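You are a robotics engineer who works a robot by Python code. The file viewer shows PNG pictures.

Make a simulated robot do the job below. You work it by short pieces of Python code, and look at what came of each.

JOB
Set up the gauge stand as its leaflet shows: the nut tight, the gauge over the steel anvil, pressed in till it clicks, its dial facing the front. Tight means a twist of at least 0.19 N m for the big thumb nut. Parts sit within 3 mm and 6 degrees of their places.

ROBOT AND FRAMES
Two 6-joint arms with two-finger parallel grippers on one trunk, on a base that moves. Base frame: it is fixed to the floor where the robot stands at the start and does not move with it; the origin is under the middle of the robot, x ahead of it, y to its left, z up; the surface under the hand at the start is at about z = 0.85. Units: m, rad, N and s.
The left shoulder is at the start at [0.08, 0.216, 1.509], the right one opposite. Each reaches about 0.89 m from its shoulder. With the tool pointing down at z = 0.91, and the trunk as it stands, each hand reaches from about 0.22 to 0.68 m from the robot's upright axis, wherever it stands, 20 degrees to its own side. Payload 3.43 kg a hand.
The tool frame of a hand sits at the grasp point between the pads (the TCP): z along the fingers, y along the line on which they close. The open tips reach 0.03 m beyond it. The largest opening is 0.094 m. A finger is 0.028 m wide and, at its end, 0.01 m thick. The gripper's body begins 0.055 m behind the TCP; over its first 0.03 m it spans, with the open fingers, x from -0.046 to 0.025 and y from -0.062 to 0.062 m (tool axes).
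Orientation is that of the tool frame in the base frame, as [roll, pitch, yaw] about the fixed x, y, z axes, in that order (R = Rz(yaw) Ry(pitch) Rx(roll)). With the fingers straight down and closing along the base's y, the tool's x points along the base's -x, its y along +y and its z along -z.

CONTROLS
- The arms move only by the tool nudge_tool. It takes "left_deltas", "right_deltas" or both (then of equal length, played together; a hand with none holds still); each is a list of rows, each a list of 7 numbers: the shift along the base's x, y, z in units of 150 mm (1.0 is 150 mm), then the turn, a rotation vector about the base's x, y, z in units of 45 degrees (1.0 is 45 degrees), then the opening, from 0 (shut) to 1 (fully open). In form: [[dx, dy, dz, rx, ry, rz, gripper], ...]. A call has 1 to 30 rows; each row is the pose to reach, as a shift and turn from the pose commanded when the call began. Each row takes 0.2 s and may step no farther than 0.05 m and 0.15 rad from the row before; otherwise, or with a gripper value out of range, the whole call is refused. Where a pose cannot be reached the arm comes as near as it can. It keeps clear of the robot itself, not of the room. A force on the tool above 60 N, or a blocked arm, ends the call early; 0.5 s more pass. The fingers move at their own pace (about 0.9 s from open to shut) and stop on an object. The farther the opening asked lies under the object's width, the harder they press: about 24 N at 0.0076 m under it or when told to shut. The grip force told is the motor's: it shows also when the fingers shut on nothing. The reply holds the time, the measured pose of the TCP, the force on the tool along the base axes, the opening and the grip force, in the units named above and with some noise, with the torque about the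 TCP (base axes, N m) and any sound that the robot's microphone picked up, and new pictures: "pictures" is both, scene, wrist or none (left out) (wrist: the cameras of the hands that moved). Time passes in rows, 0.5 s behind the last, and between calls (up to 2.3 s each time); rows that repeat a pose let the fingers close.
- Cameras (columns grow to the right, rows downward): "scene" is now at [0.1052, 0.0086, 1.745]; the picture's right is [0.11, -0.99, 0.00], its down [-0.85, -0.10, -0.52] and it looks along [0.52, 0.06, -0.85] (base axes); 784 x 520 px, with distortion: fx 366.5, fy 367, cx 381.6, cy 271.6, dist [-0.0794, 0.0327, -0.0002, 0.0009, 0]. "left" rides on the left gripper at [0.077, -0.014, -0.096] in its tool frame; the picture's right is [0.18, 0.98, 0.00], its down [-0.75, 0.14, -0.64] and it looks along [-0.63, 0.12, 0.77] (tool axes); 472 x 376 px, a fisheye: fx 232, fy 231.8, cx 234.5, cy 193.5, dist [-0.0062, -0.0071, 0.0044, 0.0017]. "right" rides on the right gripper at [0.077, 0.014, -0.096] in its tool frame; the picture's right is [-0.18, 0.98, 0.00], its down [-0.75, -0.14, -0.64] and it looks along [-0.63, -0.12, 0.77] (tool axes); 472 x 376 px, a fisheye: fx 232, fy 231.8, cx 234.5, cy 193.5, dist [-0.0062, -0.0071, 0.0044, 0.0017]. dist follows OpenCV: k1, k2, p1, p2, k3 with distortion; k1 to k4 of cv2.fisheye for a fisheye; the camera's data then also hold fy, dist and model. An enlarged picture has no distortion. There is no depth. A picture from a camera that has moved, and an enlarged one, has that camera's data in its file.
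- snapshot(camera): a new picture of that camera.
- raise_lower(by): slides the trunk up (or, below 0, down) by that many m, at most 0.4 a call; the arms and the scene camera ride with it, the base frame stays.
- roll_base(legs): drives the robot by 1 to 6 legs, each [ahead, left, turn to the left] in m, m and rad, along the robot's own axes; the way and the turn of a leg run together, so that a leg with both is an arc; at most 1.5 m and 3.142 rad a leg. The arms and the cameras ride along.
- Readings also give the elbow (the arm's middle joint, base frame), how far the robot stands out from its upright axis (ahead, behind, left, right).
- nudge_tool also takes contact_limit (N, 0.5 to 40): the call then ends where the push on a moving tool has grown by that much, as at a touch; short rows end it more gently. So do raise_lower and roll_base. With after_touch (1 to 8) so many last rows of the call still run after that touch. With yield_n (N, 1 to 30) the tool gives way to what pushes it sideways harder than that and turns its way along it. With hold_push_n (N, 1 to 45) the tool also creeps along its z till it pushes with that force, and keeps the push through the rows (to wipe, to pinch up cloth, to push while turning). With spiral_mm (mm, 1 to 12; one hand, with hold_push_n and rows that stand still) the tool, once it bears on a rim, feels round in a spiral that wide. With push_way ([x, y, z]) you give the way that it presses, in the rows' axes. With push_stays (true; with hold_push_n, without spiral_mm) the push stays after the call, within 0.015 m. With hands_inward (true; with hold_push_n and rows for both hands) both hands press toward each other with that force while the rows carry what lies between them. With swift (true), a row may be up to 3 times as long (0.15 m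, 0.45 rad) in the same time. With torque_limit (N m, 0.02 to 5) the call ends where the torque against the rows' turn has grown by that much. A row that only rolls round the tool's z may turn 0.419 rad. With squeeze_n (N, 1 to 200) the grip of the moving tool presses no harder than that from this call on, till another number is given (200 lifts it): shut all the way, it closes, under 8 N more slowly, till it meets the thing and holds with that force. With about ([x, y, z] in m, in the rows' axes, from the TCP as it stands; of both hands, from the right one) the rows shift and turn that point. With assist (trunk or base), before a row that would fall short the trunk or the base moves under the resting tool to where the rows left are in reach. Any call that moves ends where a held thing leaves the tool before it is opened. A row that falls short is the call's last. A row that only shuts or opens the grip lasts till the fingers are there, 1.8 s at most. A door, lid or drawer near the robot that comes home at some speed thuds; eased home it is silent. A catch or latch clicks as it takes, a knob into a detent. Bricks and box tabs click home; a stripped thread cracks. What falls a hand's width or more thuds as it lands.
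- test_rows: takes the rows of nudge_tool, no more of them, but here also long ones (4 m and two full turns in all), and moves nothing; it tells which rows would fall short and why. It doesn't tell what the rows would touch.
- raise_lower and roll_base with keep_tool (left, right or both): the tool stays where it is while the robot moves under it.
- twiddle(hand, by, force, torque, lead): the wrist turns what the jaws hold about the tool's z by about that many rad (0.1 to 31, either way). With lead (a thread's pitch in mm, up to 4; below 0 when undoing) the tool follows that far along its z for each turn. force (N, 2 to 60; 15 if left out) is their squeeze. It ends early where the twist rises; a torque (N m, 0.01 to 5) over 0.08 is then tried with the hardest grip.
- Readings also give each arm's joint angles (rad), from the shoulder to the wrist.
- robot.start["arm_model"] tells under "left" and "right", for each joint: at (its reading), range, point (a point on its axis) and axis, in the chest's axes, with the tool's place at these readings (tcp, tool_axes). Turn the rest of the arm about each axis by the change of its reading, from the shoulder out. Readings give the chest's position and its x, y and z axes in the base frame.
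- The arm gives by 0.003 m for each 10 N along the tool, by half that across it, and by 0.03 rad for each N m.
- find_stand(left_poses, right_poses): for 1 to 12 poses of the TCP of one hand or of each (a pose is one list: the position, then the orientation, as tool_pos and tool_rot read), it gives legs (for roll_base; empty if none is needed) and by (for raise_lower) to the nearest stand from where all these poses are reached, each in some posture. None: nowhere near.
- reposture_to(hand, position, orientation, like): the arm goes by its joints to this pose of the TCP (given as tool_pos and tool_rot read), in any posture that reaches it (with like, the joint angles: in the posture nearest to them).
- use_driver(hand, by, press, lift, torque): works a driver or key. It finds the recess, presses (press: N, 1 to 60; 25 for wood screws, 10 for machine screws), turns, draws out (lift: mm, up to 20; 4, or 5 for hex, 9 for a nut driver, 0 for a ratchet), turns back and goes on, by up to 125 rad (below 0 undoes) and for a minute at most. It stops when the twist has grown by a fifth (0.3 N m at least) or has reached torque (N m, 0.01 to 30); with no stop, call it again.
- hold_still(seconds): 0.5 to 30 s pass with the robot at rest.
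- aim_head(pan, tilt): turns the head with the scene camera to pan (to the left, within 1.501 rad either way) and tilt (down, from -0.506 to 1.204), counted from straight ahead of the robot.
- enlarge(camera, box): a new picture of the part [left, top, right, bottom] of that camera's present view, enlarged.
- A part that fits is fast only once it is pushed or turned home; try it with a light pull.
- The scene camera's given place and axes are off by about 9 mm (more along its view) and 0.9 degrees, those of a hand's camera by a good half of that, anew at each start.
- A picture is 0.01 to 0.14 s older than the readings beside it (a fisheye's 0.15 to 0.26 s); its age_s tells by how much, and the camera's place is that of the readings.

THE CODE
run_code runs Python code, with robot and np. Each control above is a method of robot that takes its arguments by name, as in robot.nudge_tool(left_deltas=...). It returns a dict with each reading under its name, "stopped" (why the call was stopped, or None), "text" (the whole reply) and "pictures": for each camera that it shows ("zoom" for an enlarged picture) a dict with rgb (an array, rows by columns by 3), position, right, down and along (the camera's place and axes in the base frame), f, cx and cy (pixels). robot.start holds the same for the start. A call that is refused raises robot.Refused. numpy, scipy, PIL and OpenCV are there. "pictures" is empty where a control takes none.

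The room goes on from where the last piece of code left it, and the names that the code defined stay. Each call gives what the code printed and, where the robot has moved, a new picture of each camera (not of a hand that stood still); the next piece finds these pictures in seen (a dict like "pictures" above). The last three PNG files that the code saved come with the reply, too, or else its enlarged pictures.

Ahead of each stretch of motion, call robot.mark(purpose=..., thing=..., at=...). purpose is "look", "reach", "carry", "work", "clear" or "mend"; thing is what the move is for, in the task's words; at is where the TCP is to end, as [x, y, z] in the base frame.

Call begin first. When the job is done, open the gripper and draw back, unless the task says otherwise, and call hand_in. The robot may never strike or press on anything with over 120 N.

Request:
begin()

```text
The code runs in /workdir/runs/start0.
t: 0.0
left_tool_pos: [0.5824, 0.23, 1.1003]
left_tool_rot: [3.141, 0.002, 3.141]
left_force: [-0.6, 0.7, 0.1]
left_torque: [0.01, 0.01, 0.02]
left_opening: 0.0942
left_gripper_force: 0.0
left_joint angles: [0.028, 0.478, 0.0, 1.534, 0.0, -2.011, -0.028]
left_elbow: [0.2805, 0.2219, 1.2036]
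right_tool_pos: [0.5932, -0.1885, 1.1024]
right_tool_rot: [-3.141, 0.001, 3.141]
right_force: [0.3, -0.4, -0.6]
right_torque: [0.02, -0.02, -0.01]
right_opening: 0.094
right_gripper_force: 0.0
right_joint angles: [-0.056, 0.508, 0.0, 1.491, 0.0, -1.997, 0.056]
right_elbow: [0.2886, -0.2043, 1.2099]
trunk travel left (down, up): [-0.84, 0.0]
robot x, y, heading: [0.0009, -0.0029, 0.004]
stands out: [0.638, 0.332, 0.305, 0.304]
chest position: [0.0004, -0.0013, 1.5084]
chest axes: [[1.0, 0.0, -0.0003], [0.0, 1.0, 0.0], [0.0003, 0.0, 1.0]]
head pan, tilt: [0.115, 1.019]
at 0 s; pictures: scene, right, left
```

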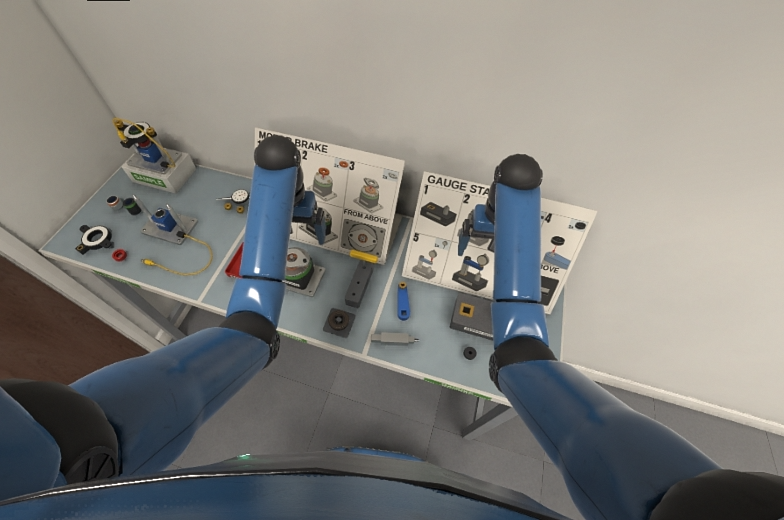

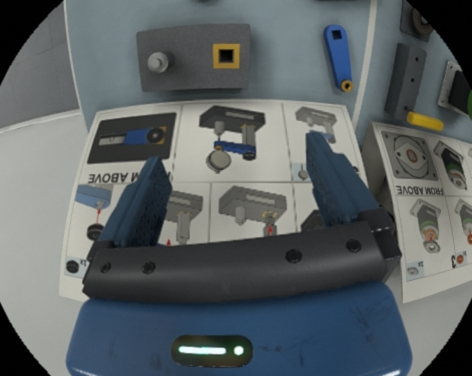

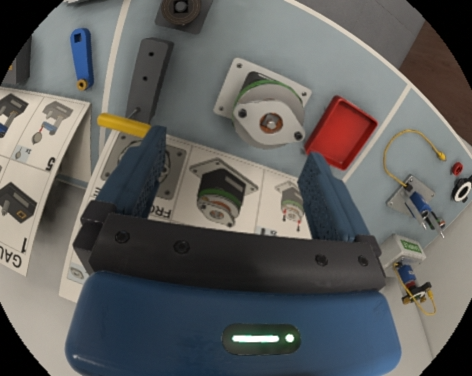

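```python
from PIL import Image
import cv2
def save(p,name,rot=False,scale=1):
    im=Image.fromarray(p['rgb'])
    if rot: im=im.rotate(180)
    if scale!=1: im=im.resize((int(im.width*scale),int(im.height*scale)),Image.LANCZOS)
    im.save(name)
r=robot.enlarge(camera='scene',box=[400,160,610,320]); save(r['pictures']['zoom'],'a.png'); print({k:v for k,v in r['pictures']['zoom'].items() if k!='rgb'}, r['pictures']['zoom']['rgb'].shape)
r=robot.enlarge(camera='scene',box=[350,260,560,400]); save(r['pictures']['zoom'],'b.png')
r=robot.enlarge(camera='right',box=[50,90,380,310]); save(r['pictures']['zoom'],'c.png',rot=True)
print(robot.start.keys()); print(robot.start['arm_model'])
print({k:v for k,v in robot.start['pictures']['right'].items() if k!='rgb'})
```

```text
{'position': array([0.1052, 0.0086, 1.745 ]), 'right': array([ 0.1144, -0.9934,  0.    ]), 'down': array([-0.8464, -0.0974, -0.5236]), 'along': array([ 0.5201,  0.0599, -0.852 ]), 'f': 1158.7, 'cx': -9.4, 'cy': 363.2, 'age_s': 0.049} (521, 784, 3)
dict_keys(['stopped', 'text', 't', 'left_tool_pos', 'left_tool_rot', 'left_force', 'left_torque', 'left_opening', 'left_gripper_force', 'left_joint angles', 'left_elbow', 'right_tool_pos', 'right_tool_rot', 'right_force', 'right_torque', 'right_opening', 'right_gripper_force', 'right_joint angles', 'right_elbow', 'trunk travel left (down, up)', 'robot x, y, heading', 'stands out', 'chest position', 'chest axes', 'head pan, tilt', 'pictures', 'arm_model'])
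{'left': {'at': [0.02845, 0.47892, 0.0, 1.53414, 0.0, -2.0101, -0.02845], 'range': [[-1.8675, 1.8675], [-1.15192, 2.16421], [0.0, 0.0], [0.03491, 2.56563], [-2.86234, 2.86234], [-2.00713, 2.00713], [-3.00197, 3.00197]], 'point': [[0.0795, 0.2156, 0.1021], [0.0796, 0.2156, 0.0002], [0.1297, 0.217, -0.0963], [0.2794, 0.2213, -0.3043], [0.387, 0.2244, -0.2943], [0.5821, 0.23, -0.2018], [0.5823, 0.23, -0.2718]], 'axis': [[-0.0003, 0.0, 1.0], [0.0285, -0.9996, 0.0], [0.0, 0.0, 0.0], [0.0285, -0.9996, 0.0], [-0.9034, -0.0258, -0.4281], [0.0286, -0.9996, 0.0], [-0.0032, -0.0001, 1.0]], 'slides': [False, False, False, False, False, False, False], 'tcp': [0.5828, 0.23, -0.4068], 'tool_axes': [[-1.0, -0.0001, -0.0032], [-0.0001, 1.0, 0.0001], [0.0032, 0.0001, -1.0]]}, 'right': {'at': [-0.05533, 0.50754, 0.0, 1.48981, -0.00017, -1.99718, 0.05533], 'range': [[-1.8675, 1.8675], [-1.15192, 2.16421], [0.0, 0.0], [0.03491, 2.56563], [-2.86234, 2.86234], [-2.00713, 2.00713], [-3.00197, 3.00197]], 'point': [[0.0795, -0.2156, 0.1021], [0.0796, -0.2156, 0.0002], [0.1324, -0.2127, -0.0948], [0.2878, -0.2041, -0.2985], [0.3955, -0.1981, -0.2901], [0.5918, -0.1873, -0.2007], [0.5918, -0.1873, -0.2707]], 'axis': [[0.0003, 0.0, -1.0], [0.0553, -0.9985, 0.0], [0.0, 0.0, 0.0], [0.0553, -0.9985, 0.0], [0.9089, 0.0504, 0.4139], [0.0553, -0.9985, 0.0001], [0.0004, -0.0001, -1.0]], 'slides': [False, False, False, False, False, False, False], 'tcp': [0.5918, -0.1873, -0.4057], 'tool_axes': [[-1.0, 0.0, -0.0004], [0.0, 1.0, -0.0001], [0.0004, -0.0001, -1.0]]}}
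{'position': array([ 0.5156, -0.1711,  1.1986]), 'right': array([ 1.845e-01,  9.828e-01, -2.000e-04]), 'down': array([ 0.7537, -0.1414,  0.6418]), 'along': array([ 0.6307, -0.1186, -0.7669]), 'f': 232.0, 'cx': 234.5, 'cy': 193.5, 'fy': 231.8, 'dist': array([-0.0062, -0.0071,  0.0044,  0.0017]), 'model': 'fisheye', 'age_s': 0.25}
at 0 s; pictures: a.png, b.png, c.png
```

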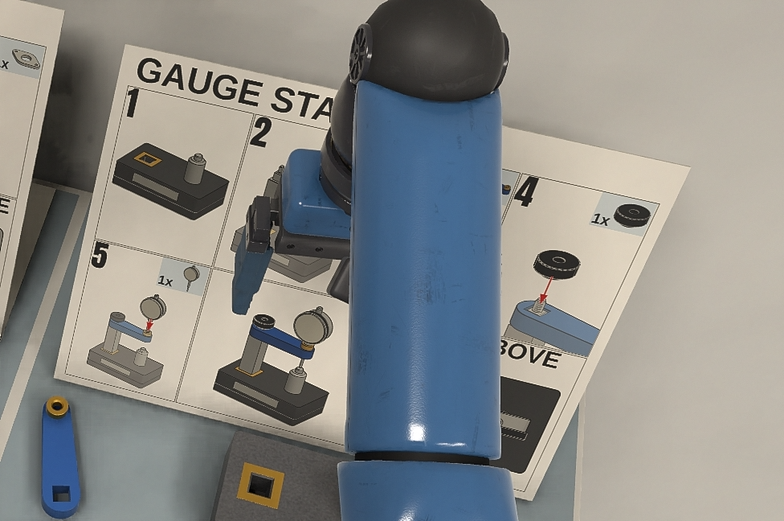

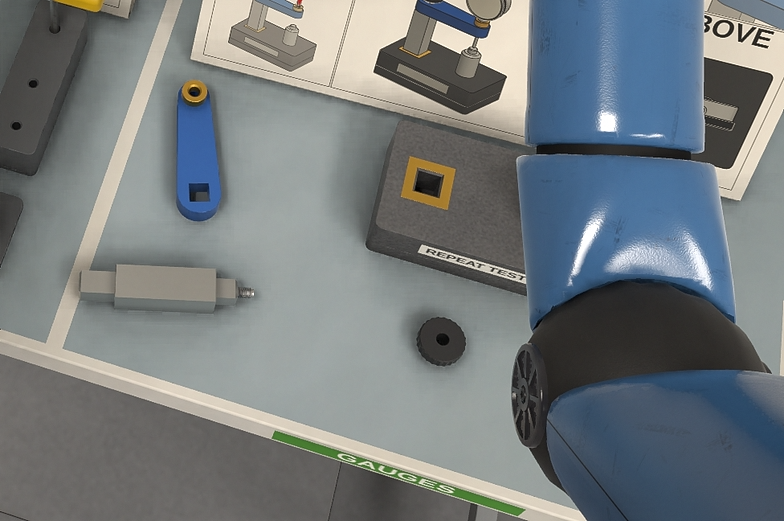

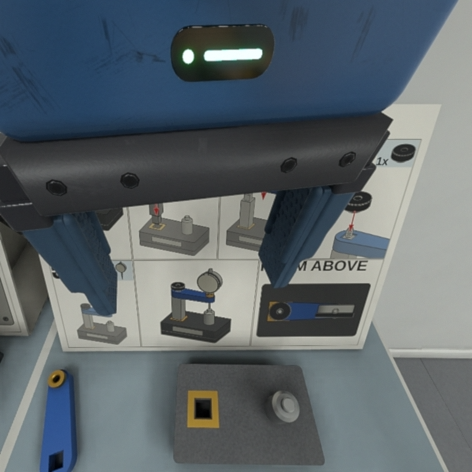

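```python
r=robot.enlarge(camera='scene',box=[180,160,310,246]); save(r['pictures']['zoom'],'a.png'); zg=r['pictures']['zoom']
r=robot.enlarge(camera='scene',box=[30,100,330,330]); save(r['pictures']['zoom'],'b.png')
r=robot.enlarge(camera='right',box=[75,100,285,185]); save(r['pictures']['zoom'],'c.png',rot=True,scale=2)
```

```text
at 0 s; pictures: a.png, b.png, c.png
```

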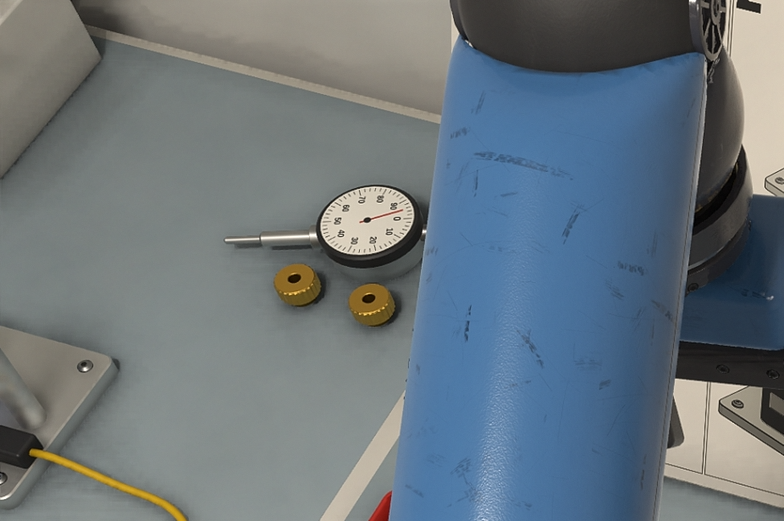

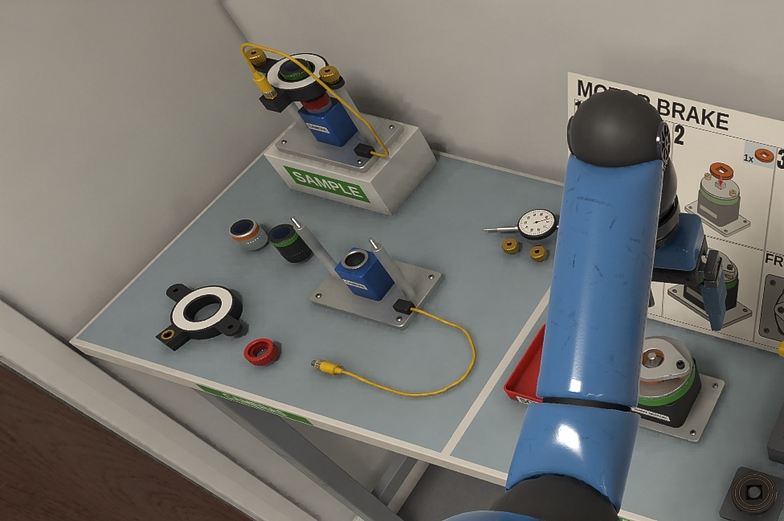

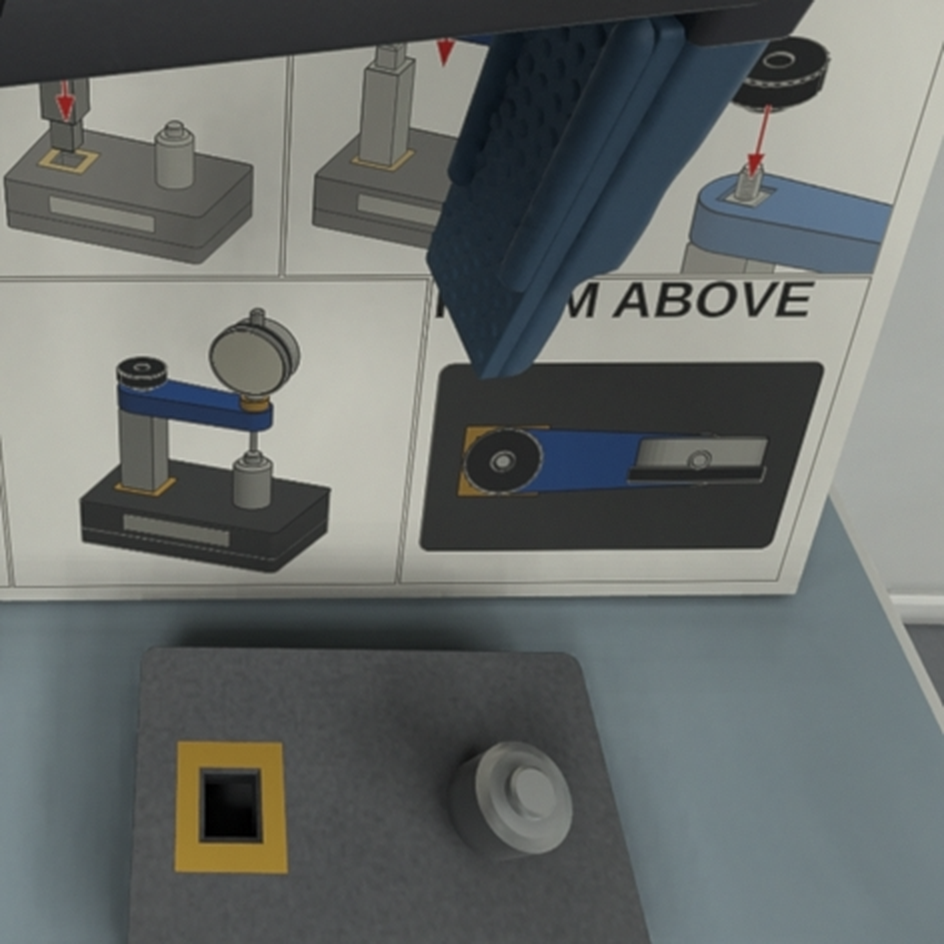

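```python
from scipy.spatial.transform import Rotation as Rot
np.set_printoptions(precision=4,suppress=True,linewidth=150)
def camR(p): return np.stack([p['right'],p['down'],p['along']],1)
def ray(p,u,v):
    K=np.array([[p['f'],0,p['cx']],[0,p.get('fy',p['f']),p['cy']],[0,0,1.]])
    pt=np.array([[[u,v]]],float)
    if 'dist' in p and p.get('model')=='fisheye': n=cv2.fisheye.undistortPoints(pt,K,np.array(p['dist'],float))[0,0]
    elif 'dist' in p: n=cv2.undistortPoints(pt,K,np.array(p['dist'],float))[0,0]
    else: n=np.array([(u-p['cx'])/p['f'],(v-p['cy'])/p.get('fy',p['f'])])
    d=camR(p)@np.array([n[0],n[1],1.]); return np.array(p['position'],float),d/np.linalg.norm(d)
def onz(p,u,v,z):
    o,d=ray(p,u,v); return o+d*(z-o[2])/d[2]
def proj(p,X):
    X=np.atleast_2d(np.array(X,float)); c=(X-p['position'])@np.linalg.inv(camR(p)).T
    K=np.array([[p['f'],0,p['cx']],[0,p.get('fy',p['f']),p['cy']],[0,0,1.]])
    if 'dist' in p and p.get('model')=='fisheye': return cv2.fisheye.projectPoints(c[None],np.zeros(3),np.zeros(3),K,np.array(p['dist'],float))[0][0]
    return cv2.projectPoints(c,np.zeros(3),np.zeros(3),K,np.array(p.get('dist',np.zeros(5)),float))[0][:,0]
def tri(obs):
    A=np.zeros((3,3));b=np.zeros(3);rs=[]
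    for p,u,v in obs:
        o,d=ray(p,u,v); M=np.eye(3)-np.outer(d,d); A+=M;b+=M@o; rs.append((o,M))
    X=np.linalg.solve(A,b); return X,[round(float(np.linalg.norm(M@(X-o))),4) for o,M in rs]
def zoom(cam,box,name,**k):
    p=robot.enlarge(camera=cam,box=[int(x) for x in box])['pictures']['zoom']; save(p,name,**k); return p
S0=robot.start['pictures']
z1=zoom('scene',[360,270,490,356],'a.png',scale=1.5)
z2=zoom('scene',[430,285,560,371],'b.png',scale=1.5)
z3=zoom('right',[130,0,260,100],'c.png',scale=2)
for z in (z1,z2,z3): print(z['rgb'].shape,z['f'],z['cx'],z['cy'])
for n,(u,v) in dict(gauge=(238,198),col=(395,338),arm=(403,300),nut=(469,353),hole=(467,311)).items(): print(n,onz(S0['scene'],u,v,0.86))
for n,(u,v) in dict(fl=(39,250),fr=(500,398),br=(564,292),bl=(196,167)).items(): print(n,onz(S0['scene'],u,v,0.85))
```

```text
(521, 784, 3) 2190.1 129.8 10.4
(521, 784, 3) 2148.3 -284.3 -76.4
(472, 472, 3) 576.0 386.7 717.9
gauge [0.8732 0.5727 0.86  ]
col [0.4517 0.0141 0.86  ]
arm [0.5625 0.003  0.86  ]
nut [ 0.4325 -0.1745  0.86  ]
hole [ 0.549  -0.1698  0.86  ]
fl [0.6072 1.1465 0.85  ]
fr [ 0.3311 -0.2509  0.85  ]
br [ 0.6433 -0.4468  0.85  ]
bl [1.0117 0.7828 0.85  ]
at 0 s; pictures: a.png, b.png, c.png
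```

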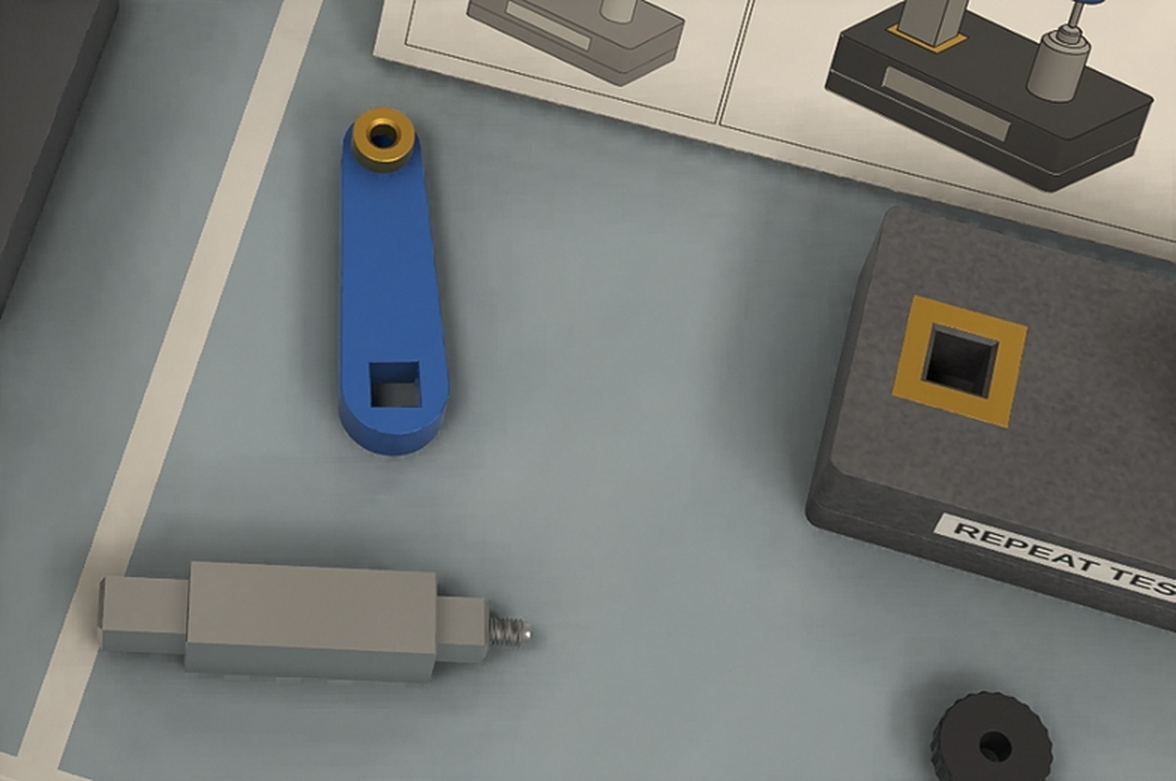

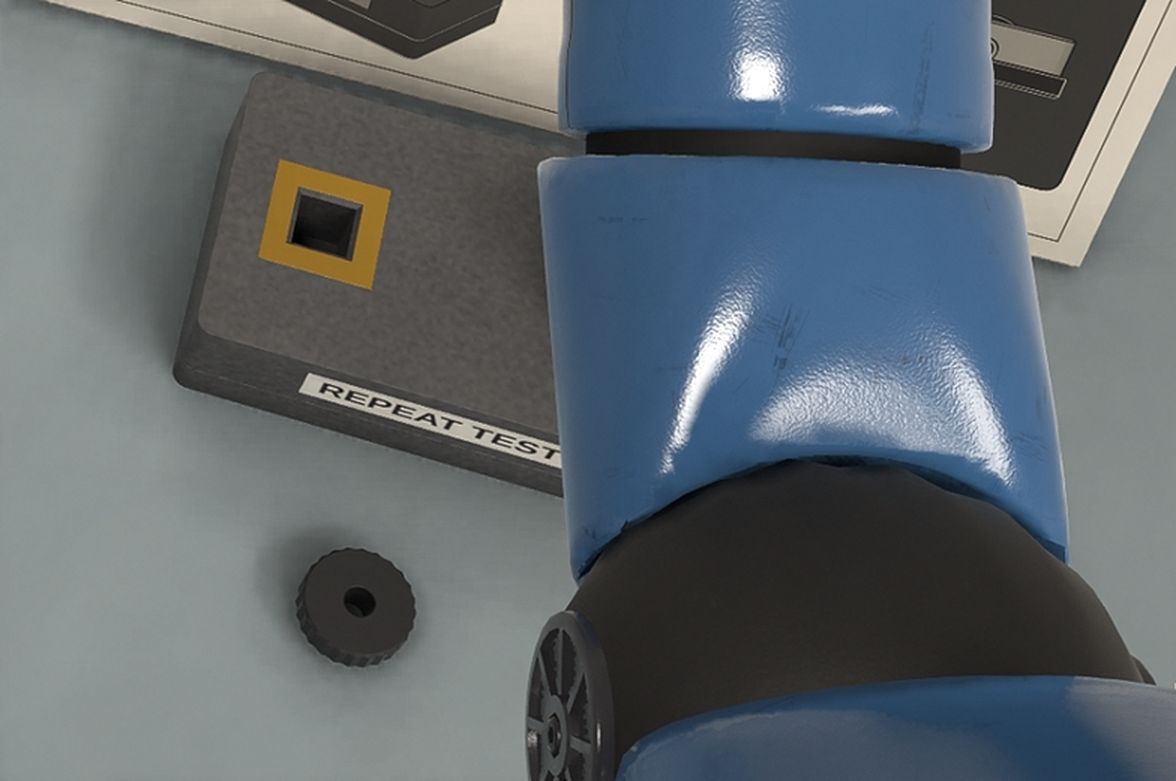

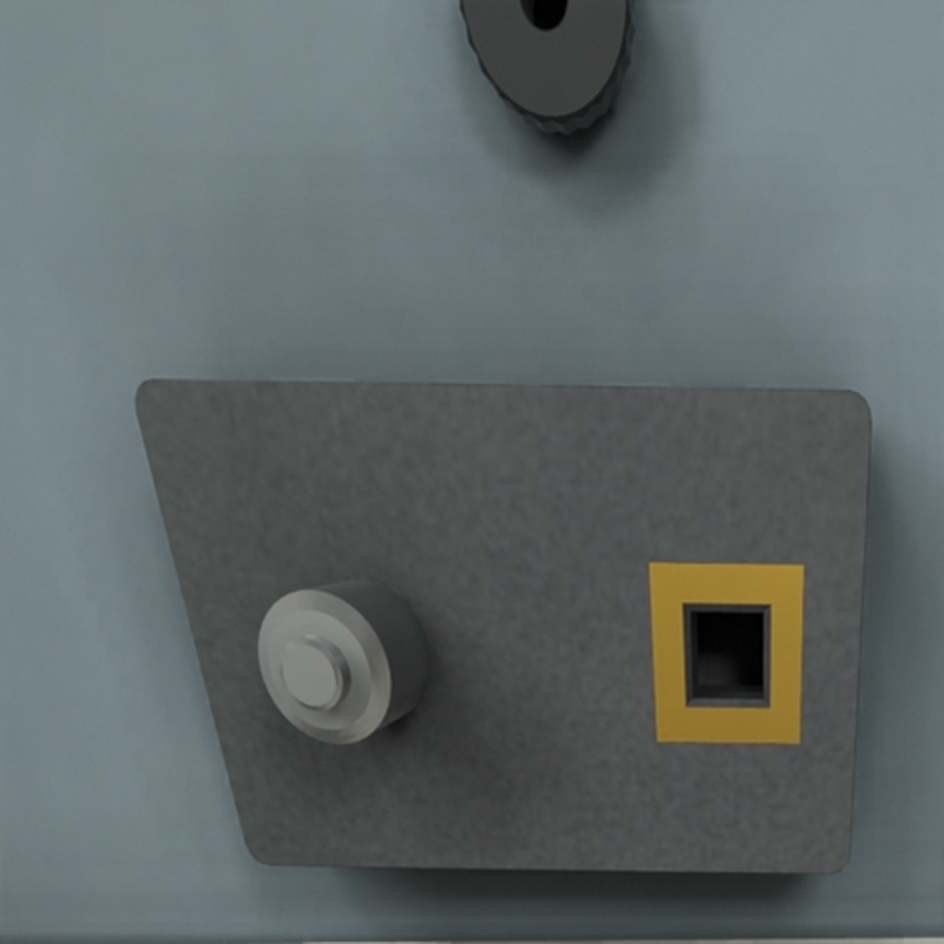

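```python
z4=zoom('right',[300,10,400,110],'a.png',scale=2)
z5=zoom('left',[40,10,140,110],'b.png',scale=2)
z6=zoom('scene',[310,240,440,326],'c.png',scale=1.5)
a=[(915,295),(1028,326),(1007,428),(892,394)]
b=[(800,744),(656,742),(649,562),(805,565)]
for (u,v),(u2,v2) in zip(a,b): print(tri([(z1,(u+.5)/1.5-.5,(v+.5)/1.5-.5),(z3,(u2+.5)/2-.5,(v2+.5)/2-.5)]))
```

```text
(array([ 0.5752, -0.1662,  0.8465]), [0.0093, 0.0093])
(array([ 0.5651, -0.2003,  0.8567]), [0.0109, 0.0109])
(array([ 0.5288, -0.1925,  0.8611]), [0.0107, 0.0107])
(array([ 0.5374, -0.1583,  0.8547]), [0.0095, 0.0095])
at 0 s; pictures: a.png, b.png, c.png
```

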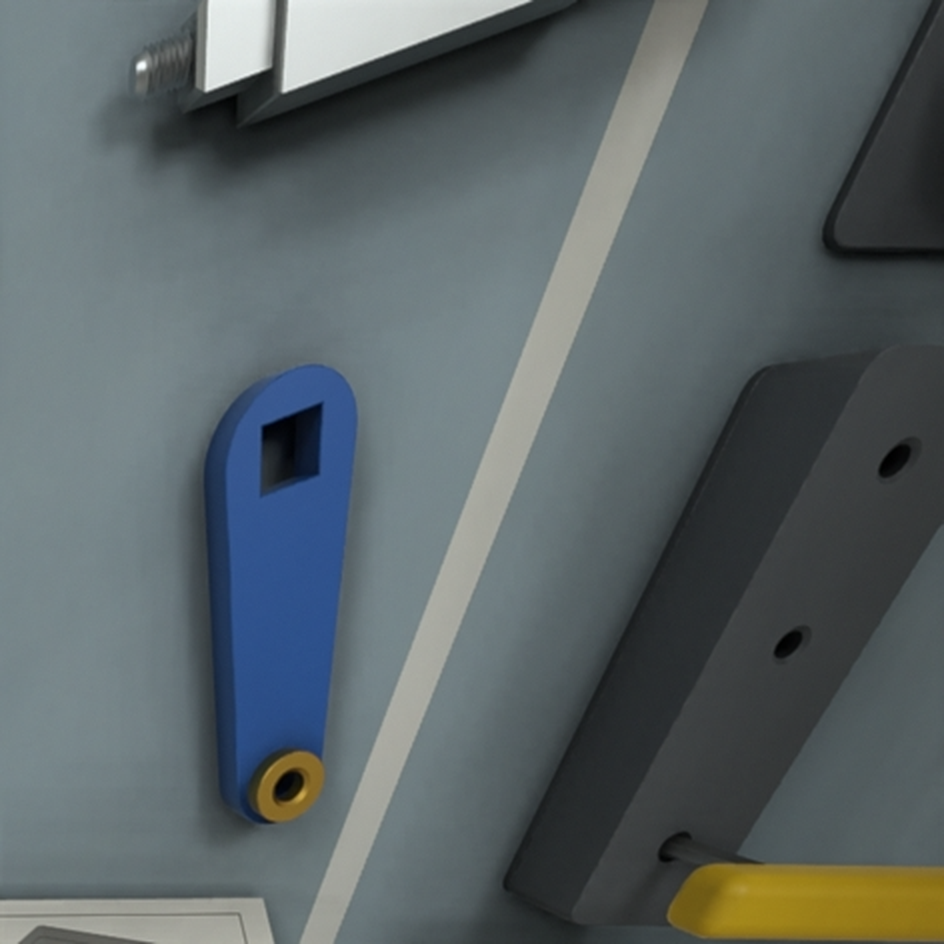

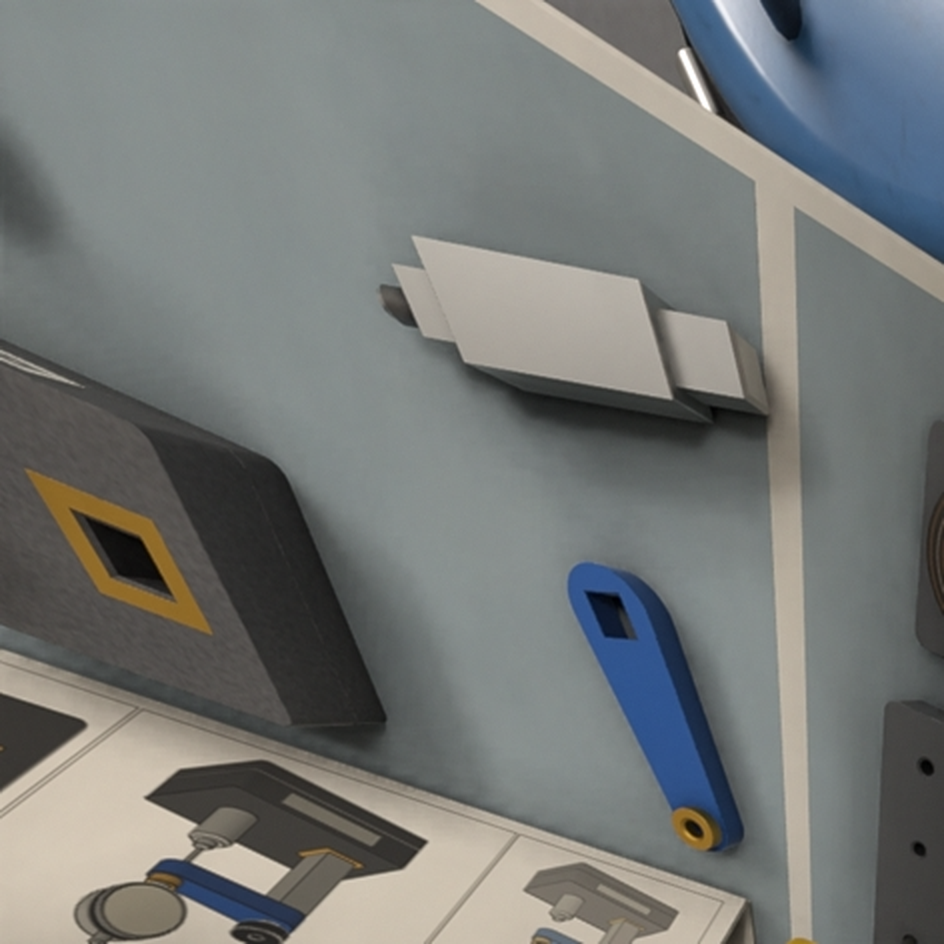

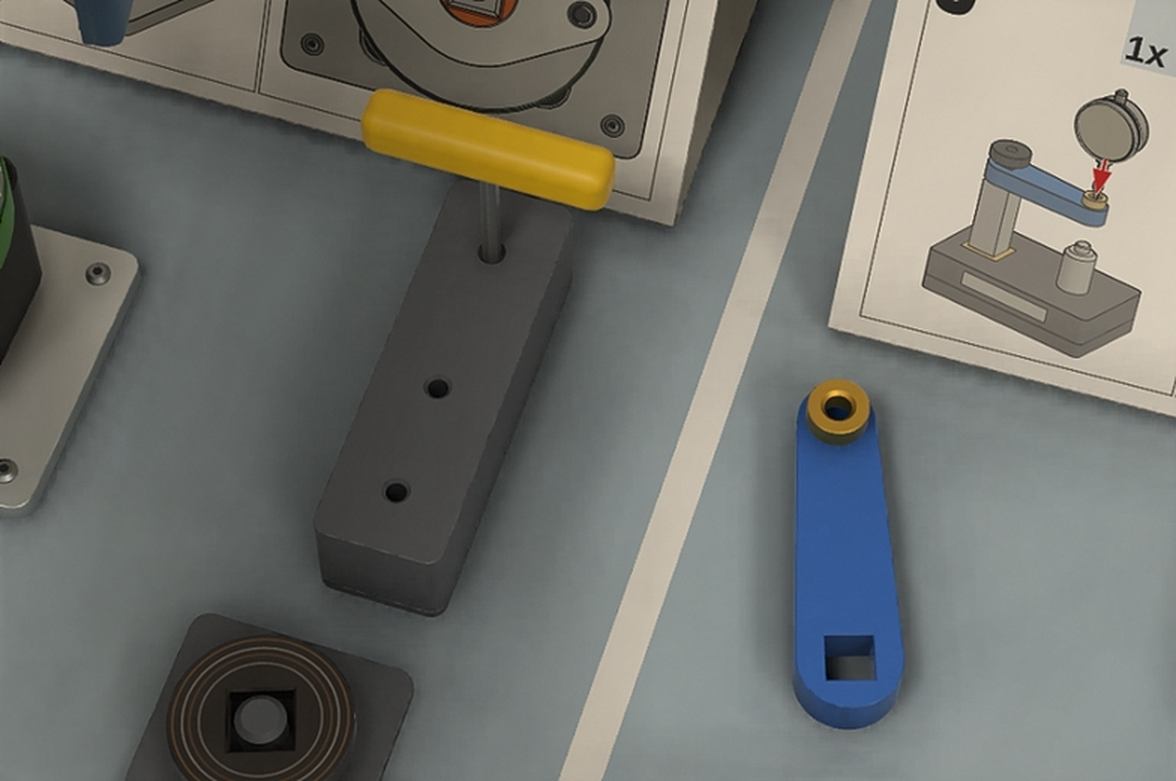

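```python
from scipy.optimize import least_squares
OBS=[]  # (cam, pic, name, u, v, sigma_px)
def add(cam,p,scale,d,sig=1.0):
    for n,(u,v) in d.items(): OBS.append((cam,p,n,(u+.5)/scale-.5,(v+.5)/scale-.5,sig))
add('scene',z1,1.5,dict(yBL=(915,295),yBR=(1028,326),yFR=(1007,428),yFL=(892,394),bush=(383,133),aBL=(369.5,362.5),aBR=(419,361.5),aFR=(420.5,406.5),aFL=(371,407),cBL=(191,561.5),cBR=(436,573),cFR=(435,654),cFL=(187,642),tBL=(106,576),tFL=(103,631),leaf=(373,57)))
add('right',z3,2,dict(yBL=(800,744),yBR=(656,742),yFR=(649,562),yFL=(805,565)))
add('right',z4,2,dict(bush=(290,786),aBL=(319,474),aBR=(261,497),aFR=(262,425),aFL=(323,401),cBR=(284,92),h1=(898,458),h2=(792,642),leaf=(262,899)))
add('left',z5,2,dict(yBL=(212,635),yBR=(102,592),yFR=(24,468),yFL=(152,520),bush=(692,829),aBL=(637,640),aBR=(604,636),aFR=(585,591),aFL=(619,595),cBL=(672,399),cBR=(464,361),cFR=(412,236),cFL=(639,280),tBL=(745,398),tFL=(727,321),h1=(926,766),h2=(918,849),leaf=(744,898)))
add('scene',z6,1.5,dict(h1=(396,491),h2=(438,387),bush=(839,406),leaf=(829,327)))
LEVEL=[['yBL','yBR','yFR','yFL'],['aBL','aBR','aFR','aFL'],['cBL','cBR','cFR','cFL'],['tBL','tFL'],['h1','h2']]
CAL={c:np.zeros(6) for c in ('scene','left','right')}
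def cor(p,cam,c=None):
    c=CAL[cam] if c is None else c
    R=camR(p); U,_,Vt=np.linalg.svd(R); R=U@Vt
    q=dict(p); q['position']=np.array(p['position'])+R@c[:3]; R2=R@Rot.from_rotvec(c[3:]).as_matrix()
    q['right'],q['down'],q['along']=R2.T; return q
PRI=dict(scene=[.005,.005,.008,.009,.009,.009],left=[.003,.003,.004,.005,.005,.005],right=[.003,.003,.004,.005,.005,.005])
P={}
EXTRA=[]
def ba(verbose=True):
    cams=list(CAL); names=sorted({o[2] for o in OBS if sum(1 for k in OBS if k[2]==o[2])>1})
    for n in names:
        if n not in P: P[n]=tri([(cor(o[1],o[0]),o[3],o[4]) for o in OBS if o[2]==n])[0]
    x0=np.concatenate([CAL[c] for c in cams]+[P[n] for n in names])
    ob=[o for o in OBS if o[2] in names]
    pre=[]
    for o in ob:
        p=o[1]; R=camR(p); U,_,Vt=np.linalg.svd(R); R=U@Vt
        d=np.linalg.inv(camR(p))@ray(p,o[3],o[4])[1]; pre.append((R,np.array(p['position']),d[:2]/d[2],p['f']/o[5]))
    Rs=np.array([k[0] for k in pre]);Ts=np.array([k[1] for k in pre]);Ns=np.array([k[2] for k in pre]);Ws=np.array([k[3] for k in pre])
    ci=np.array([cams.index(o[0]) for o in ob]); ni=np.array([names.index(o[2]) for o in ob])
    def res(x):
        C=x[:18].reshape(3,6); X=x[18:].reshape(-1,3); dR=Rot.from_rotvec(C[:,3:]).as_matrix()
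        l=np.einsum('nji,nj->ni',Rs,X[ni]-Ts)-C[ci,:3]; l=np.einsum('nji,nj->ni',dR[ci],l)
        r=[((l[:,:2]/l[:,2:]-Ns)*Ws[:,None]).ravel()]
        for i,c in enumerate(cams): r.append(C[i]/PRI[c])
        for L in LEVEL:
            zz=np.array([X[names.index(n),2] for n in L if n in names]); r.append((zz-zz.mean())/0.0002)
        for f in EXTRA: r.append(np.atleast_1d(f(dict(zip(cams,C)),dict(zip(names,X)))))
        return np.concatenate(r)
    s=least_squares(res,x0,x_scale=0.01,loss='soft_l1',f_scale=2.0)
    cov=np.linalg.inv(s.jac.T@s.jac); sd=np.sqrt(np.diag(cov))
    for i,c in enumerate(cams): CAL[c]=s.x[6*i:6*i+6]; print(c,CAL[c],sd[6*i:6*i+6])
    for i,n in enumerate(names):
        P[n]=s.x[18+3*i:21+3*i]
        if verbose: print(n,P[n],sd[18+3*i:21+3*i])
    r=res(s.x)[:2*len(ob)].reshape(-1,2); print('rms',np.sqrt((r**2).mean()),[(o[0],o[2],k.round(1)) for o,k in zip(ob,r) if np.linalg.norm(k)>2.5])
ba()
```

```text
scene [ 0.0036  0.0011  0.002  -0.0015  0.0195 -0.0065] [0.0044 0.0041 0.0058 0.0045 0.0049 0.0038]
left [ 0.0007  0.0033  0.0019 -0.004  -0.0017  0.0009] [0.0026 0.0027 0.0031 0.0047 0.0039 0.0037]
right [-0.0004 -0.0026 -0.0023  0.006   0.0026 -0.003 ] [0.0026 0.0026 0.0032 0.0052 0.0044 0.0039]
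aBL [ 0.5305 -0.0178  0.8629] [0.003  0.0025 0.0048]
aBR [ 0.5324 -0.0322  0.8629] [0.003  0.0025 0.0048]
aFL [ 0.5162 -0.0194  0.8628] [0.003  0.0025 0.0048]
aFR [ 0.5181 -0.0338  0.8628] [0.003  0.0025 0.0048]
bush [ 0.6036 -0.0155  0.8709] [0.0032 0.0025 0.0048]
cBL [0.4587 0.0275 0.8711] [0.0029 0.0024 0.0047]
cBR [ 0.4635 -0.0415  0.8711] [0.0029 0.0025 0.0047]
cFL [0.4349 0.026  0.8711] [0.0029 0.0024 0.0047]
cFR [ 0.4396 -0.043   0.871 ] [0.0029 0.0025 0.0047]
h1 [0.5519 0.1115 0.8835] [0.003  0.0025 0.0047]
h2 [0.5882 0.1045 0.8835] [0.0032 0.0025 0.0048]
leaf [ 0.6418 -0.0106  0.8528] [0.0035 0.0026 0.0051]
tBL [0.4532 0.0511 0.8667] [0.0029 0.0024 0.0047]
tFL [0.437  0.0499 0.8666] [0.0029 0.0024 0.0047]
yBL [ 0.5594 -0.1735  0.8871] [0.0031 0.003  0.0047]
yBR [ 0.5531 -0.2062  0.8871] [0.0031 0.0032 0.0048]
yFL [ 0.5266 -0.1668  0.8871] [0.003  0.003  0.0047]
yFR [ 0.52   -0.1997  0.8871] [0.003  0.0032 0.0048]
rms 0.3254364791366217 []
at 0 s; pictures: none, as the robot has not moved
```

```python
f1=zoom('scene',[420,190,530,265],'a.png',scale=1.5)
f2=zoom('scene',[270,180,380,255],'b.png',scale=1.5)
f3=zoom('right',[80,130,200,260],'c1.png',scale=2)
f4=zoom('right',[285,115,405,245],'c2.png',scale=2)
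def side(names,out):
    ims=[Image.open(n) for n in names]; W=sum(i.width for i in ims); H=max(i.height for i in ims); o=Image.new('RGB',(W,H)); x=0
    for i in ims: o.paste(i,(x,0)); x+=i.width
    import os
    for n in names: os.remove(n)
    o.save(out)
side(['c1.png','c2.png'],'c.png')
```

```text
at 0 s; pictures: a.png, b.png, c.png
```

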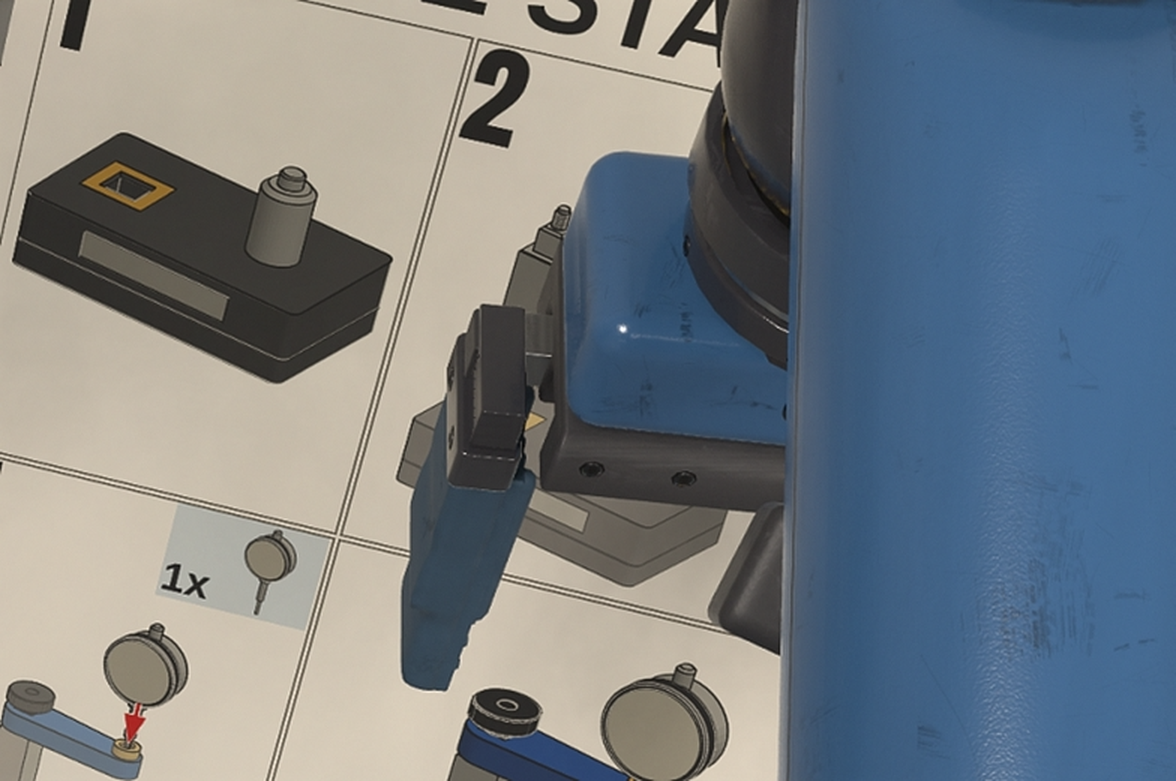

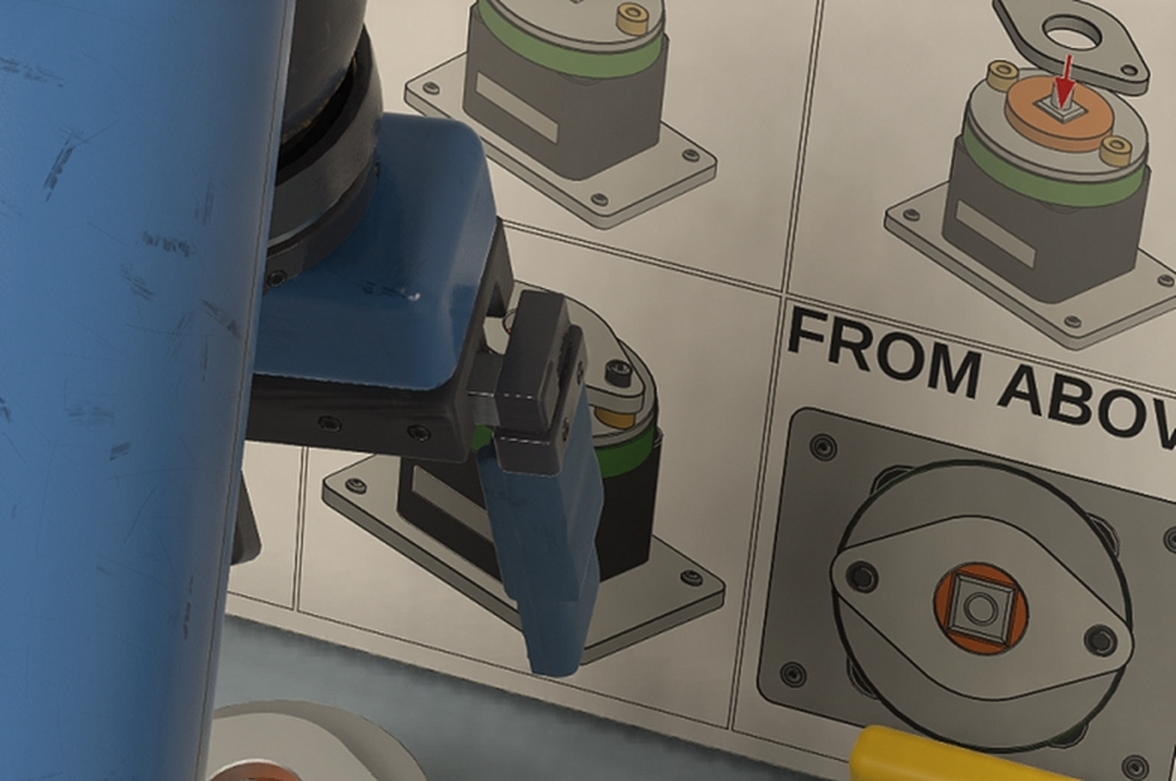

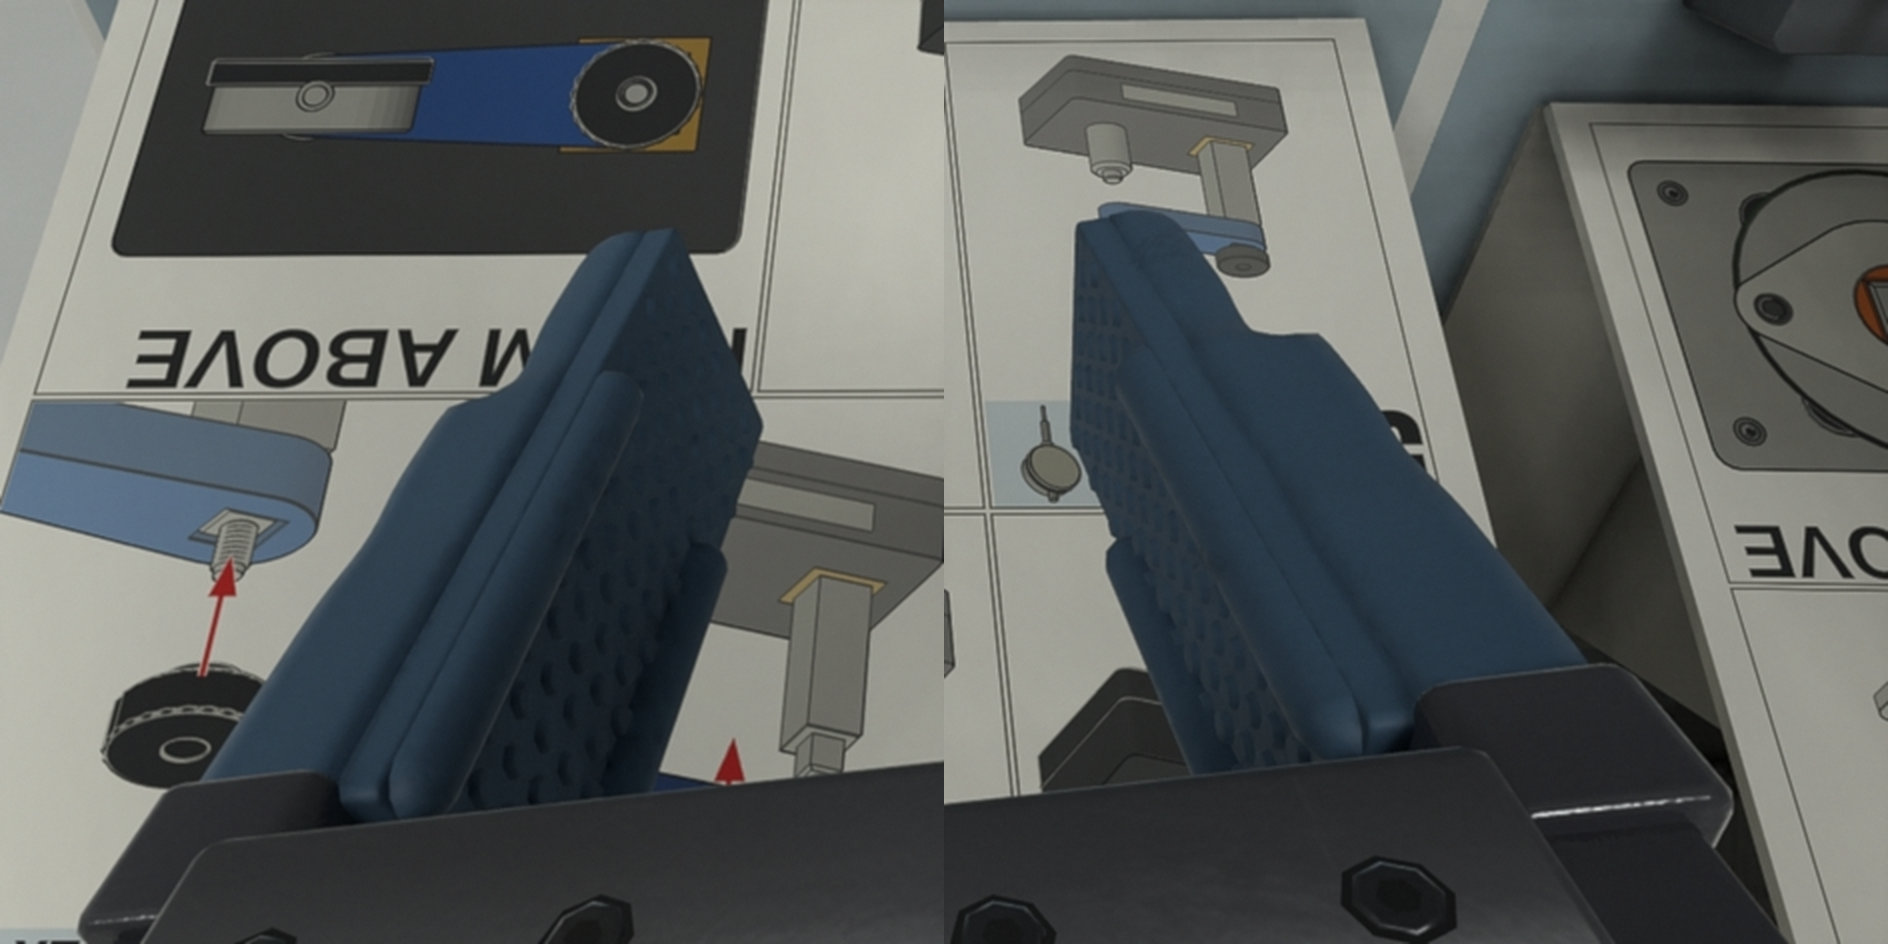

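```python
def Rof(r,h): return Rot.from_euler('xyz',r[h+'_tool_rot']).as_matrix()
def Tof(r,h): return np.array(r[h+'_tool_pos'],float)
st=robot.start
CAMOFF=dict(left=np.array([0.077,-0.014,-0.096]),right=np.array([0.077,0.014,-0.096]))
for h in ('left','right'):
    p=S0[h]; print(h,Rof(st,h).T@(p['position']-Tof(st,h)),'\n',Rof(st,h).T@camR(p))
for p,s in ((f3,-1),(f4,1)):
    X=np.array([[.014,s*.047,.03],[-.014,s*.047,.03]])
    Xw=(X-CAMOFF['right'])@Rof(st,'right').T+p['position']
    print(proj(p,Xw)*2,proj(cor(p,'right'),Xw)*2)
print(f3['position'],f4['position'],z3['position'],z4['position'])
g3=zoom('left',[70,110,190,240],'c1.png',scale=2)
g4=zoom('left',[275,130,395,260],'c2.png',scale=2)
side(['c1.png','c2.png'],'c.png')
```

```text
left [ 0.0772 -0.0143 -0.0988] 
 [[ 0.1843 -0.7528 -0.6319]
 [ 0.9829  0.1407  0.1189]
 [-0.0006 -0.643   0.7659]]
right [ 0.0775  0.0173 -0.0963] 
 [[-0.1839 -0.7544 -0.63  ]
 [ 0.9829 -0.1413 -0.1178]
 [-0.0002 -0.641   0.7676]]
[[674.1381 225.08  ]
 [768.5019 430.4249]] [[682.3028 260.1833]
 [773.2831 459.8609]]
[[140.3668 209.7741]
 [134.3595 432.2864]] [[133.6682 250.3733]
 [127.9262 465.3022]]
[ 0.5156 -0.1711  1.1986] [ 0.5156 -0.1711  1.1986] [ 0.5156 -0.1711  1.1986] [ 0.5156 -0.1711  1.1986]
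at 0 s; pictures: c.png
```

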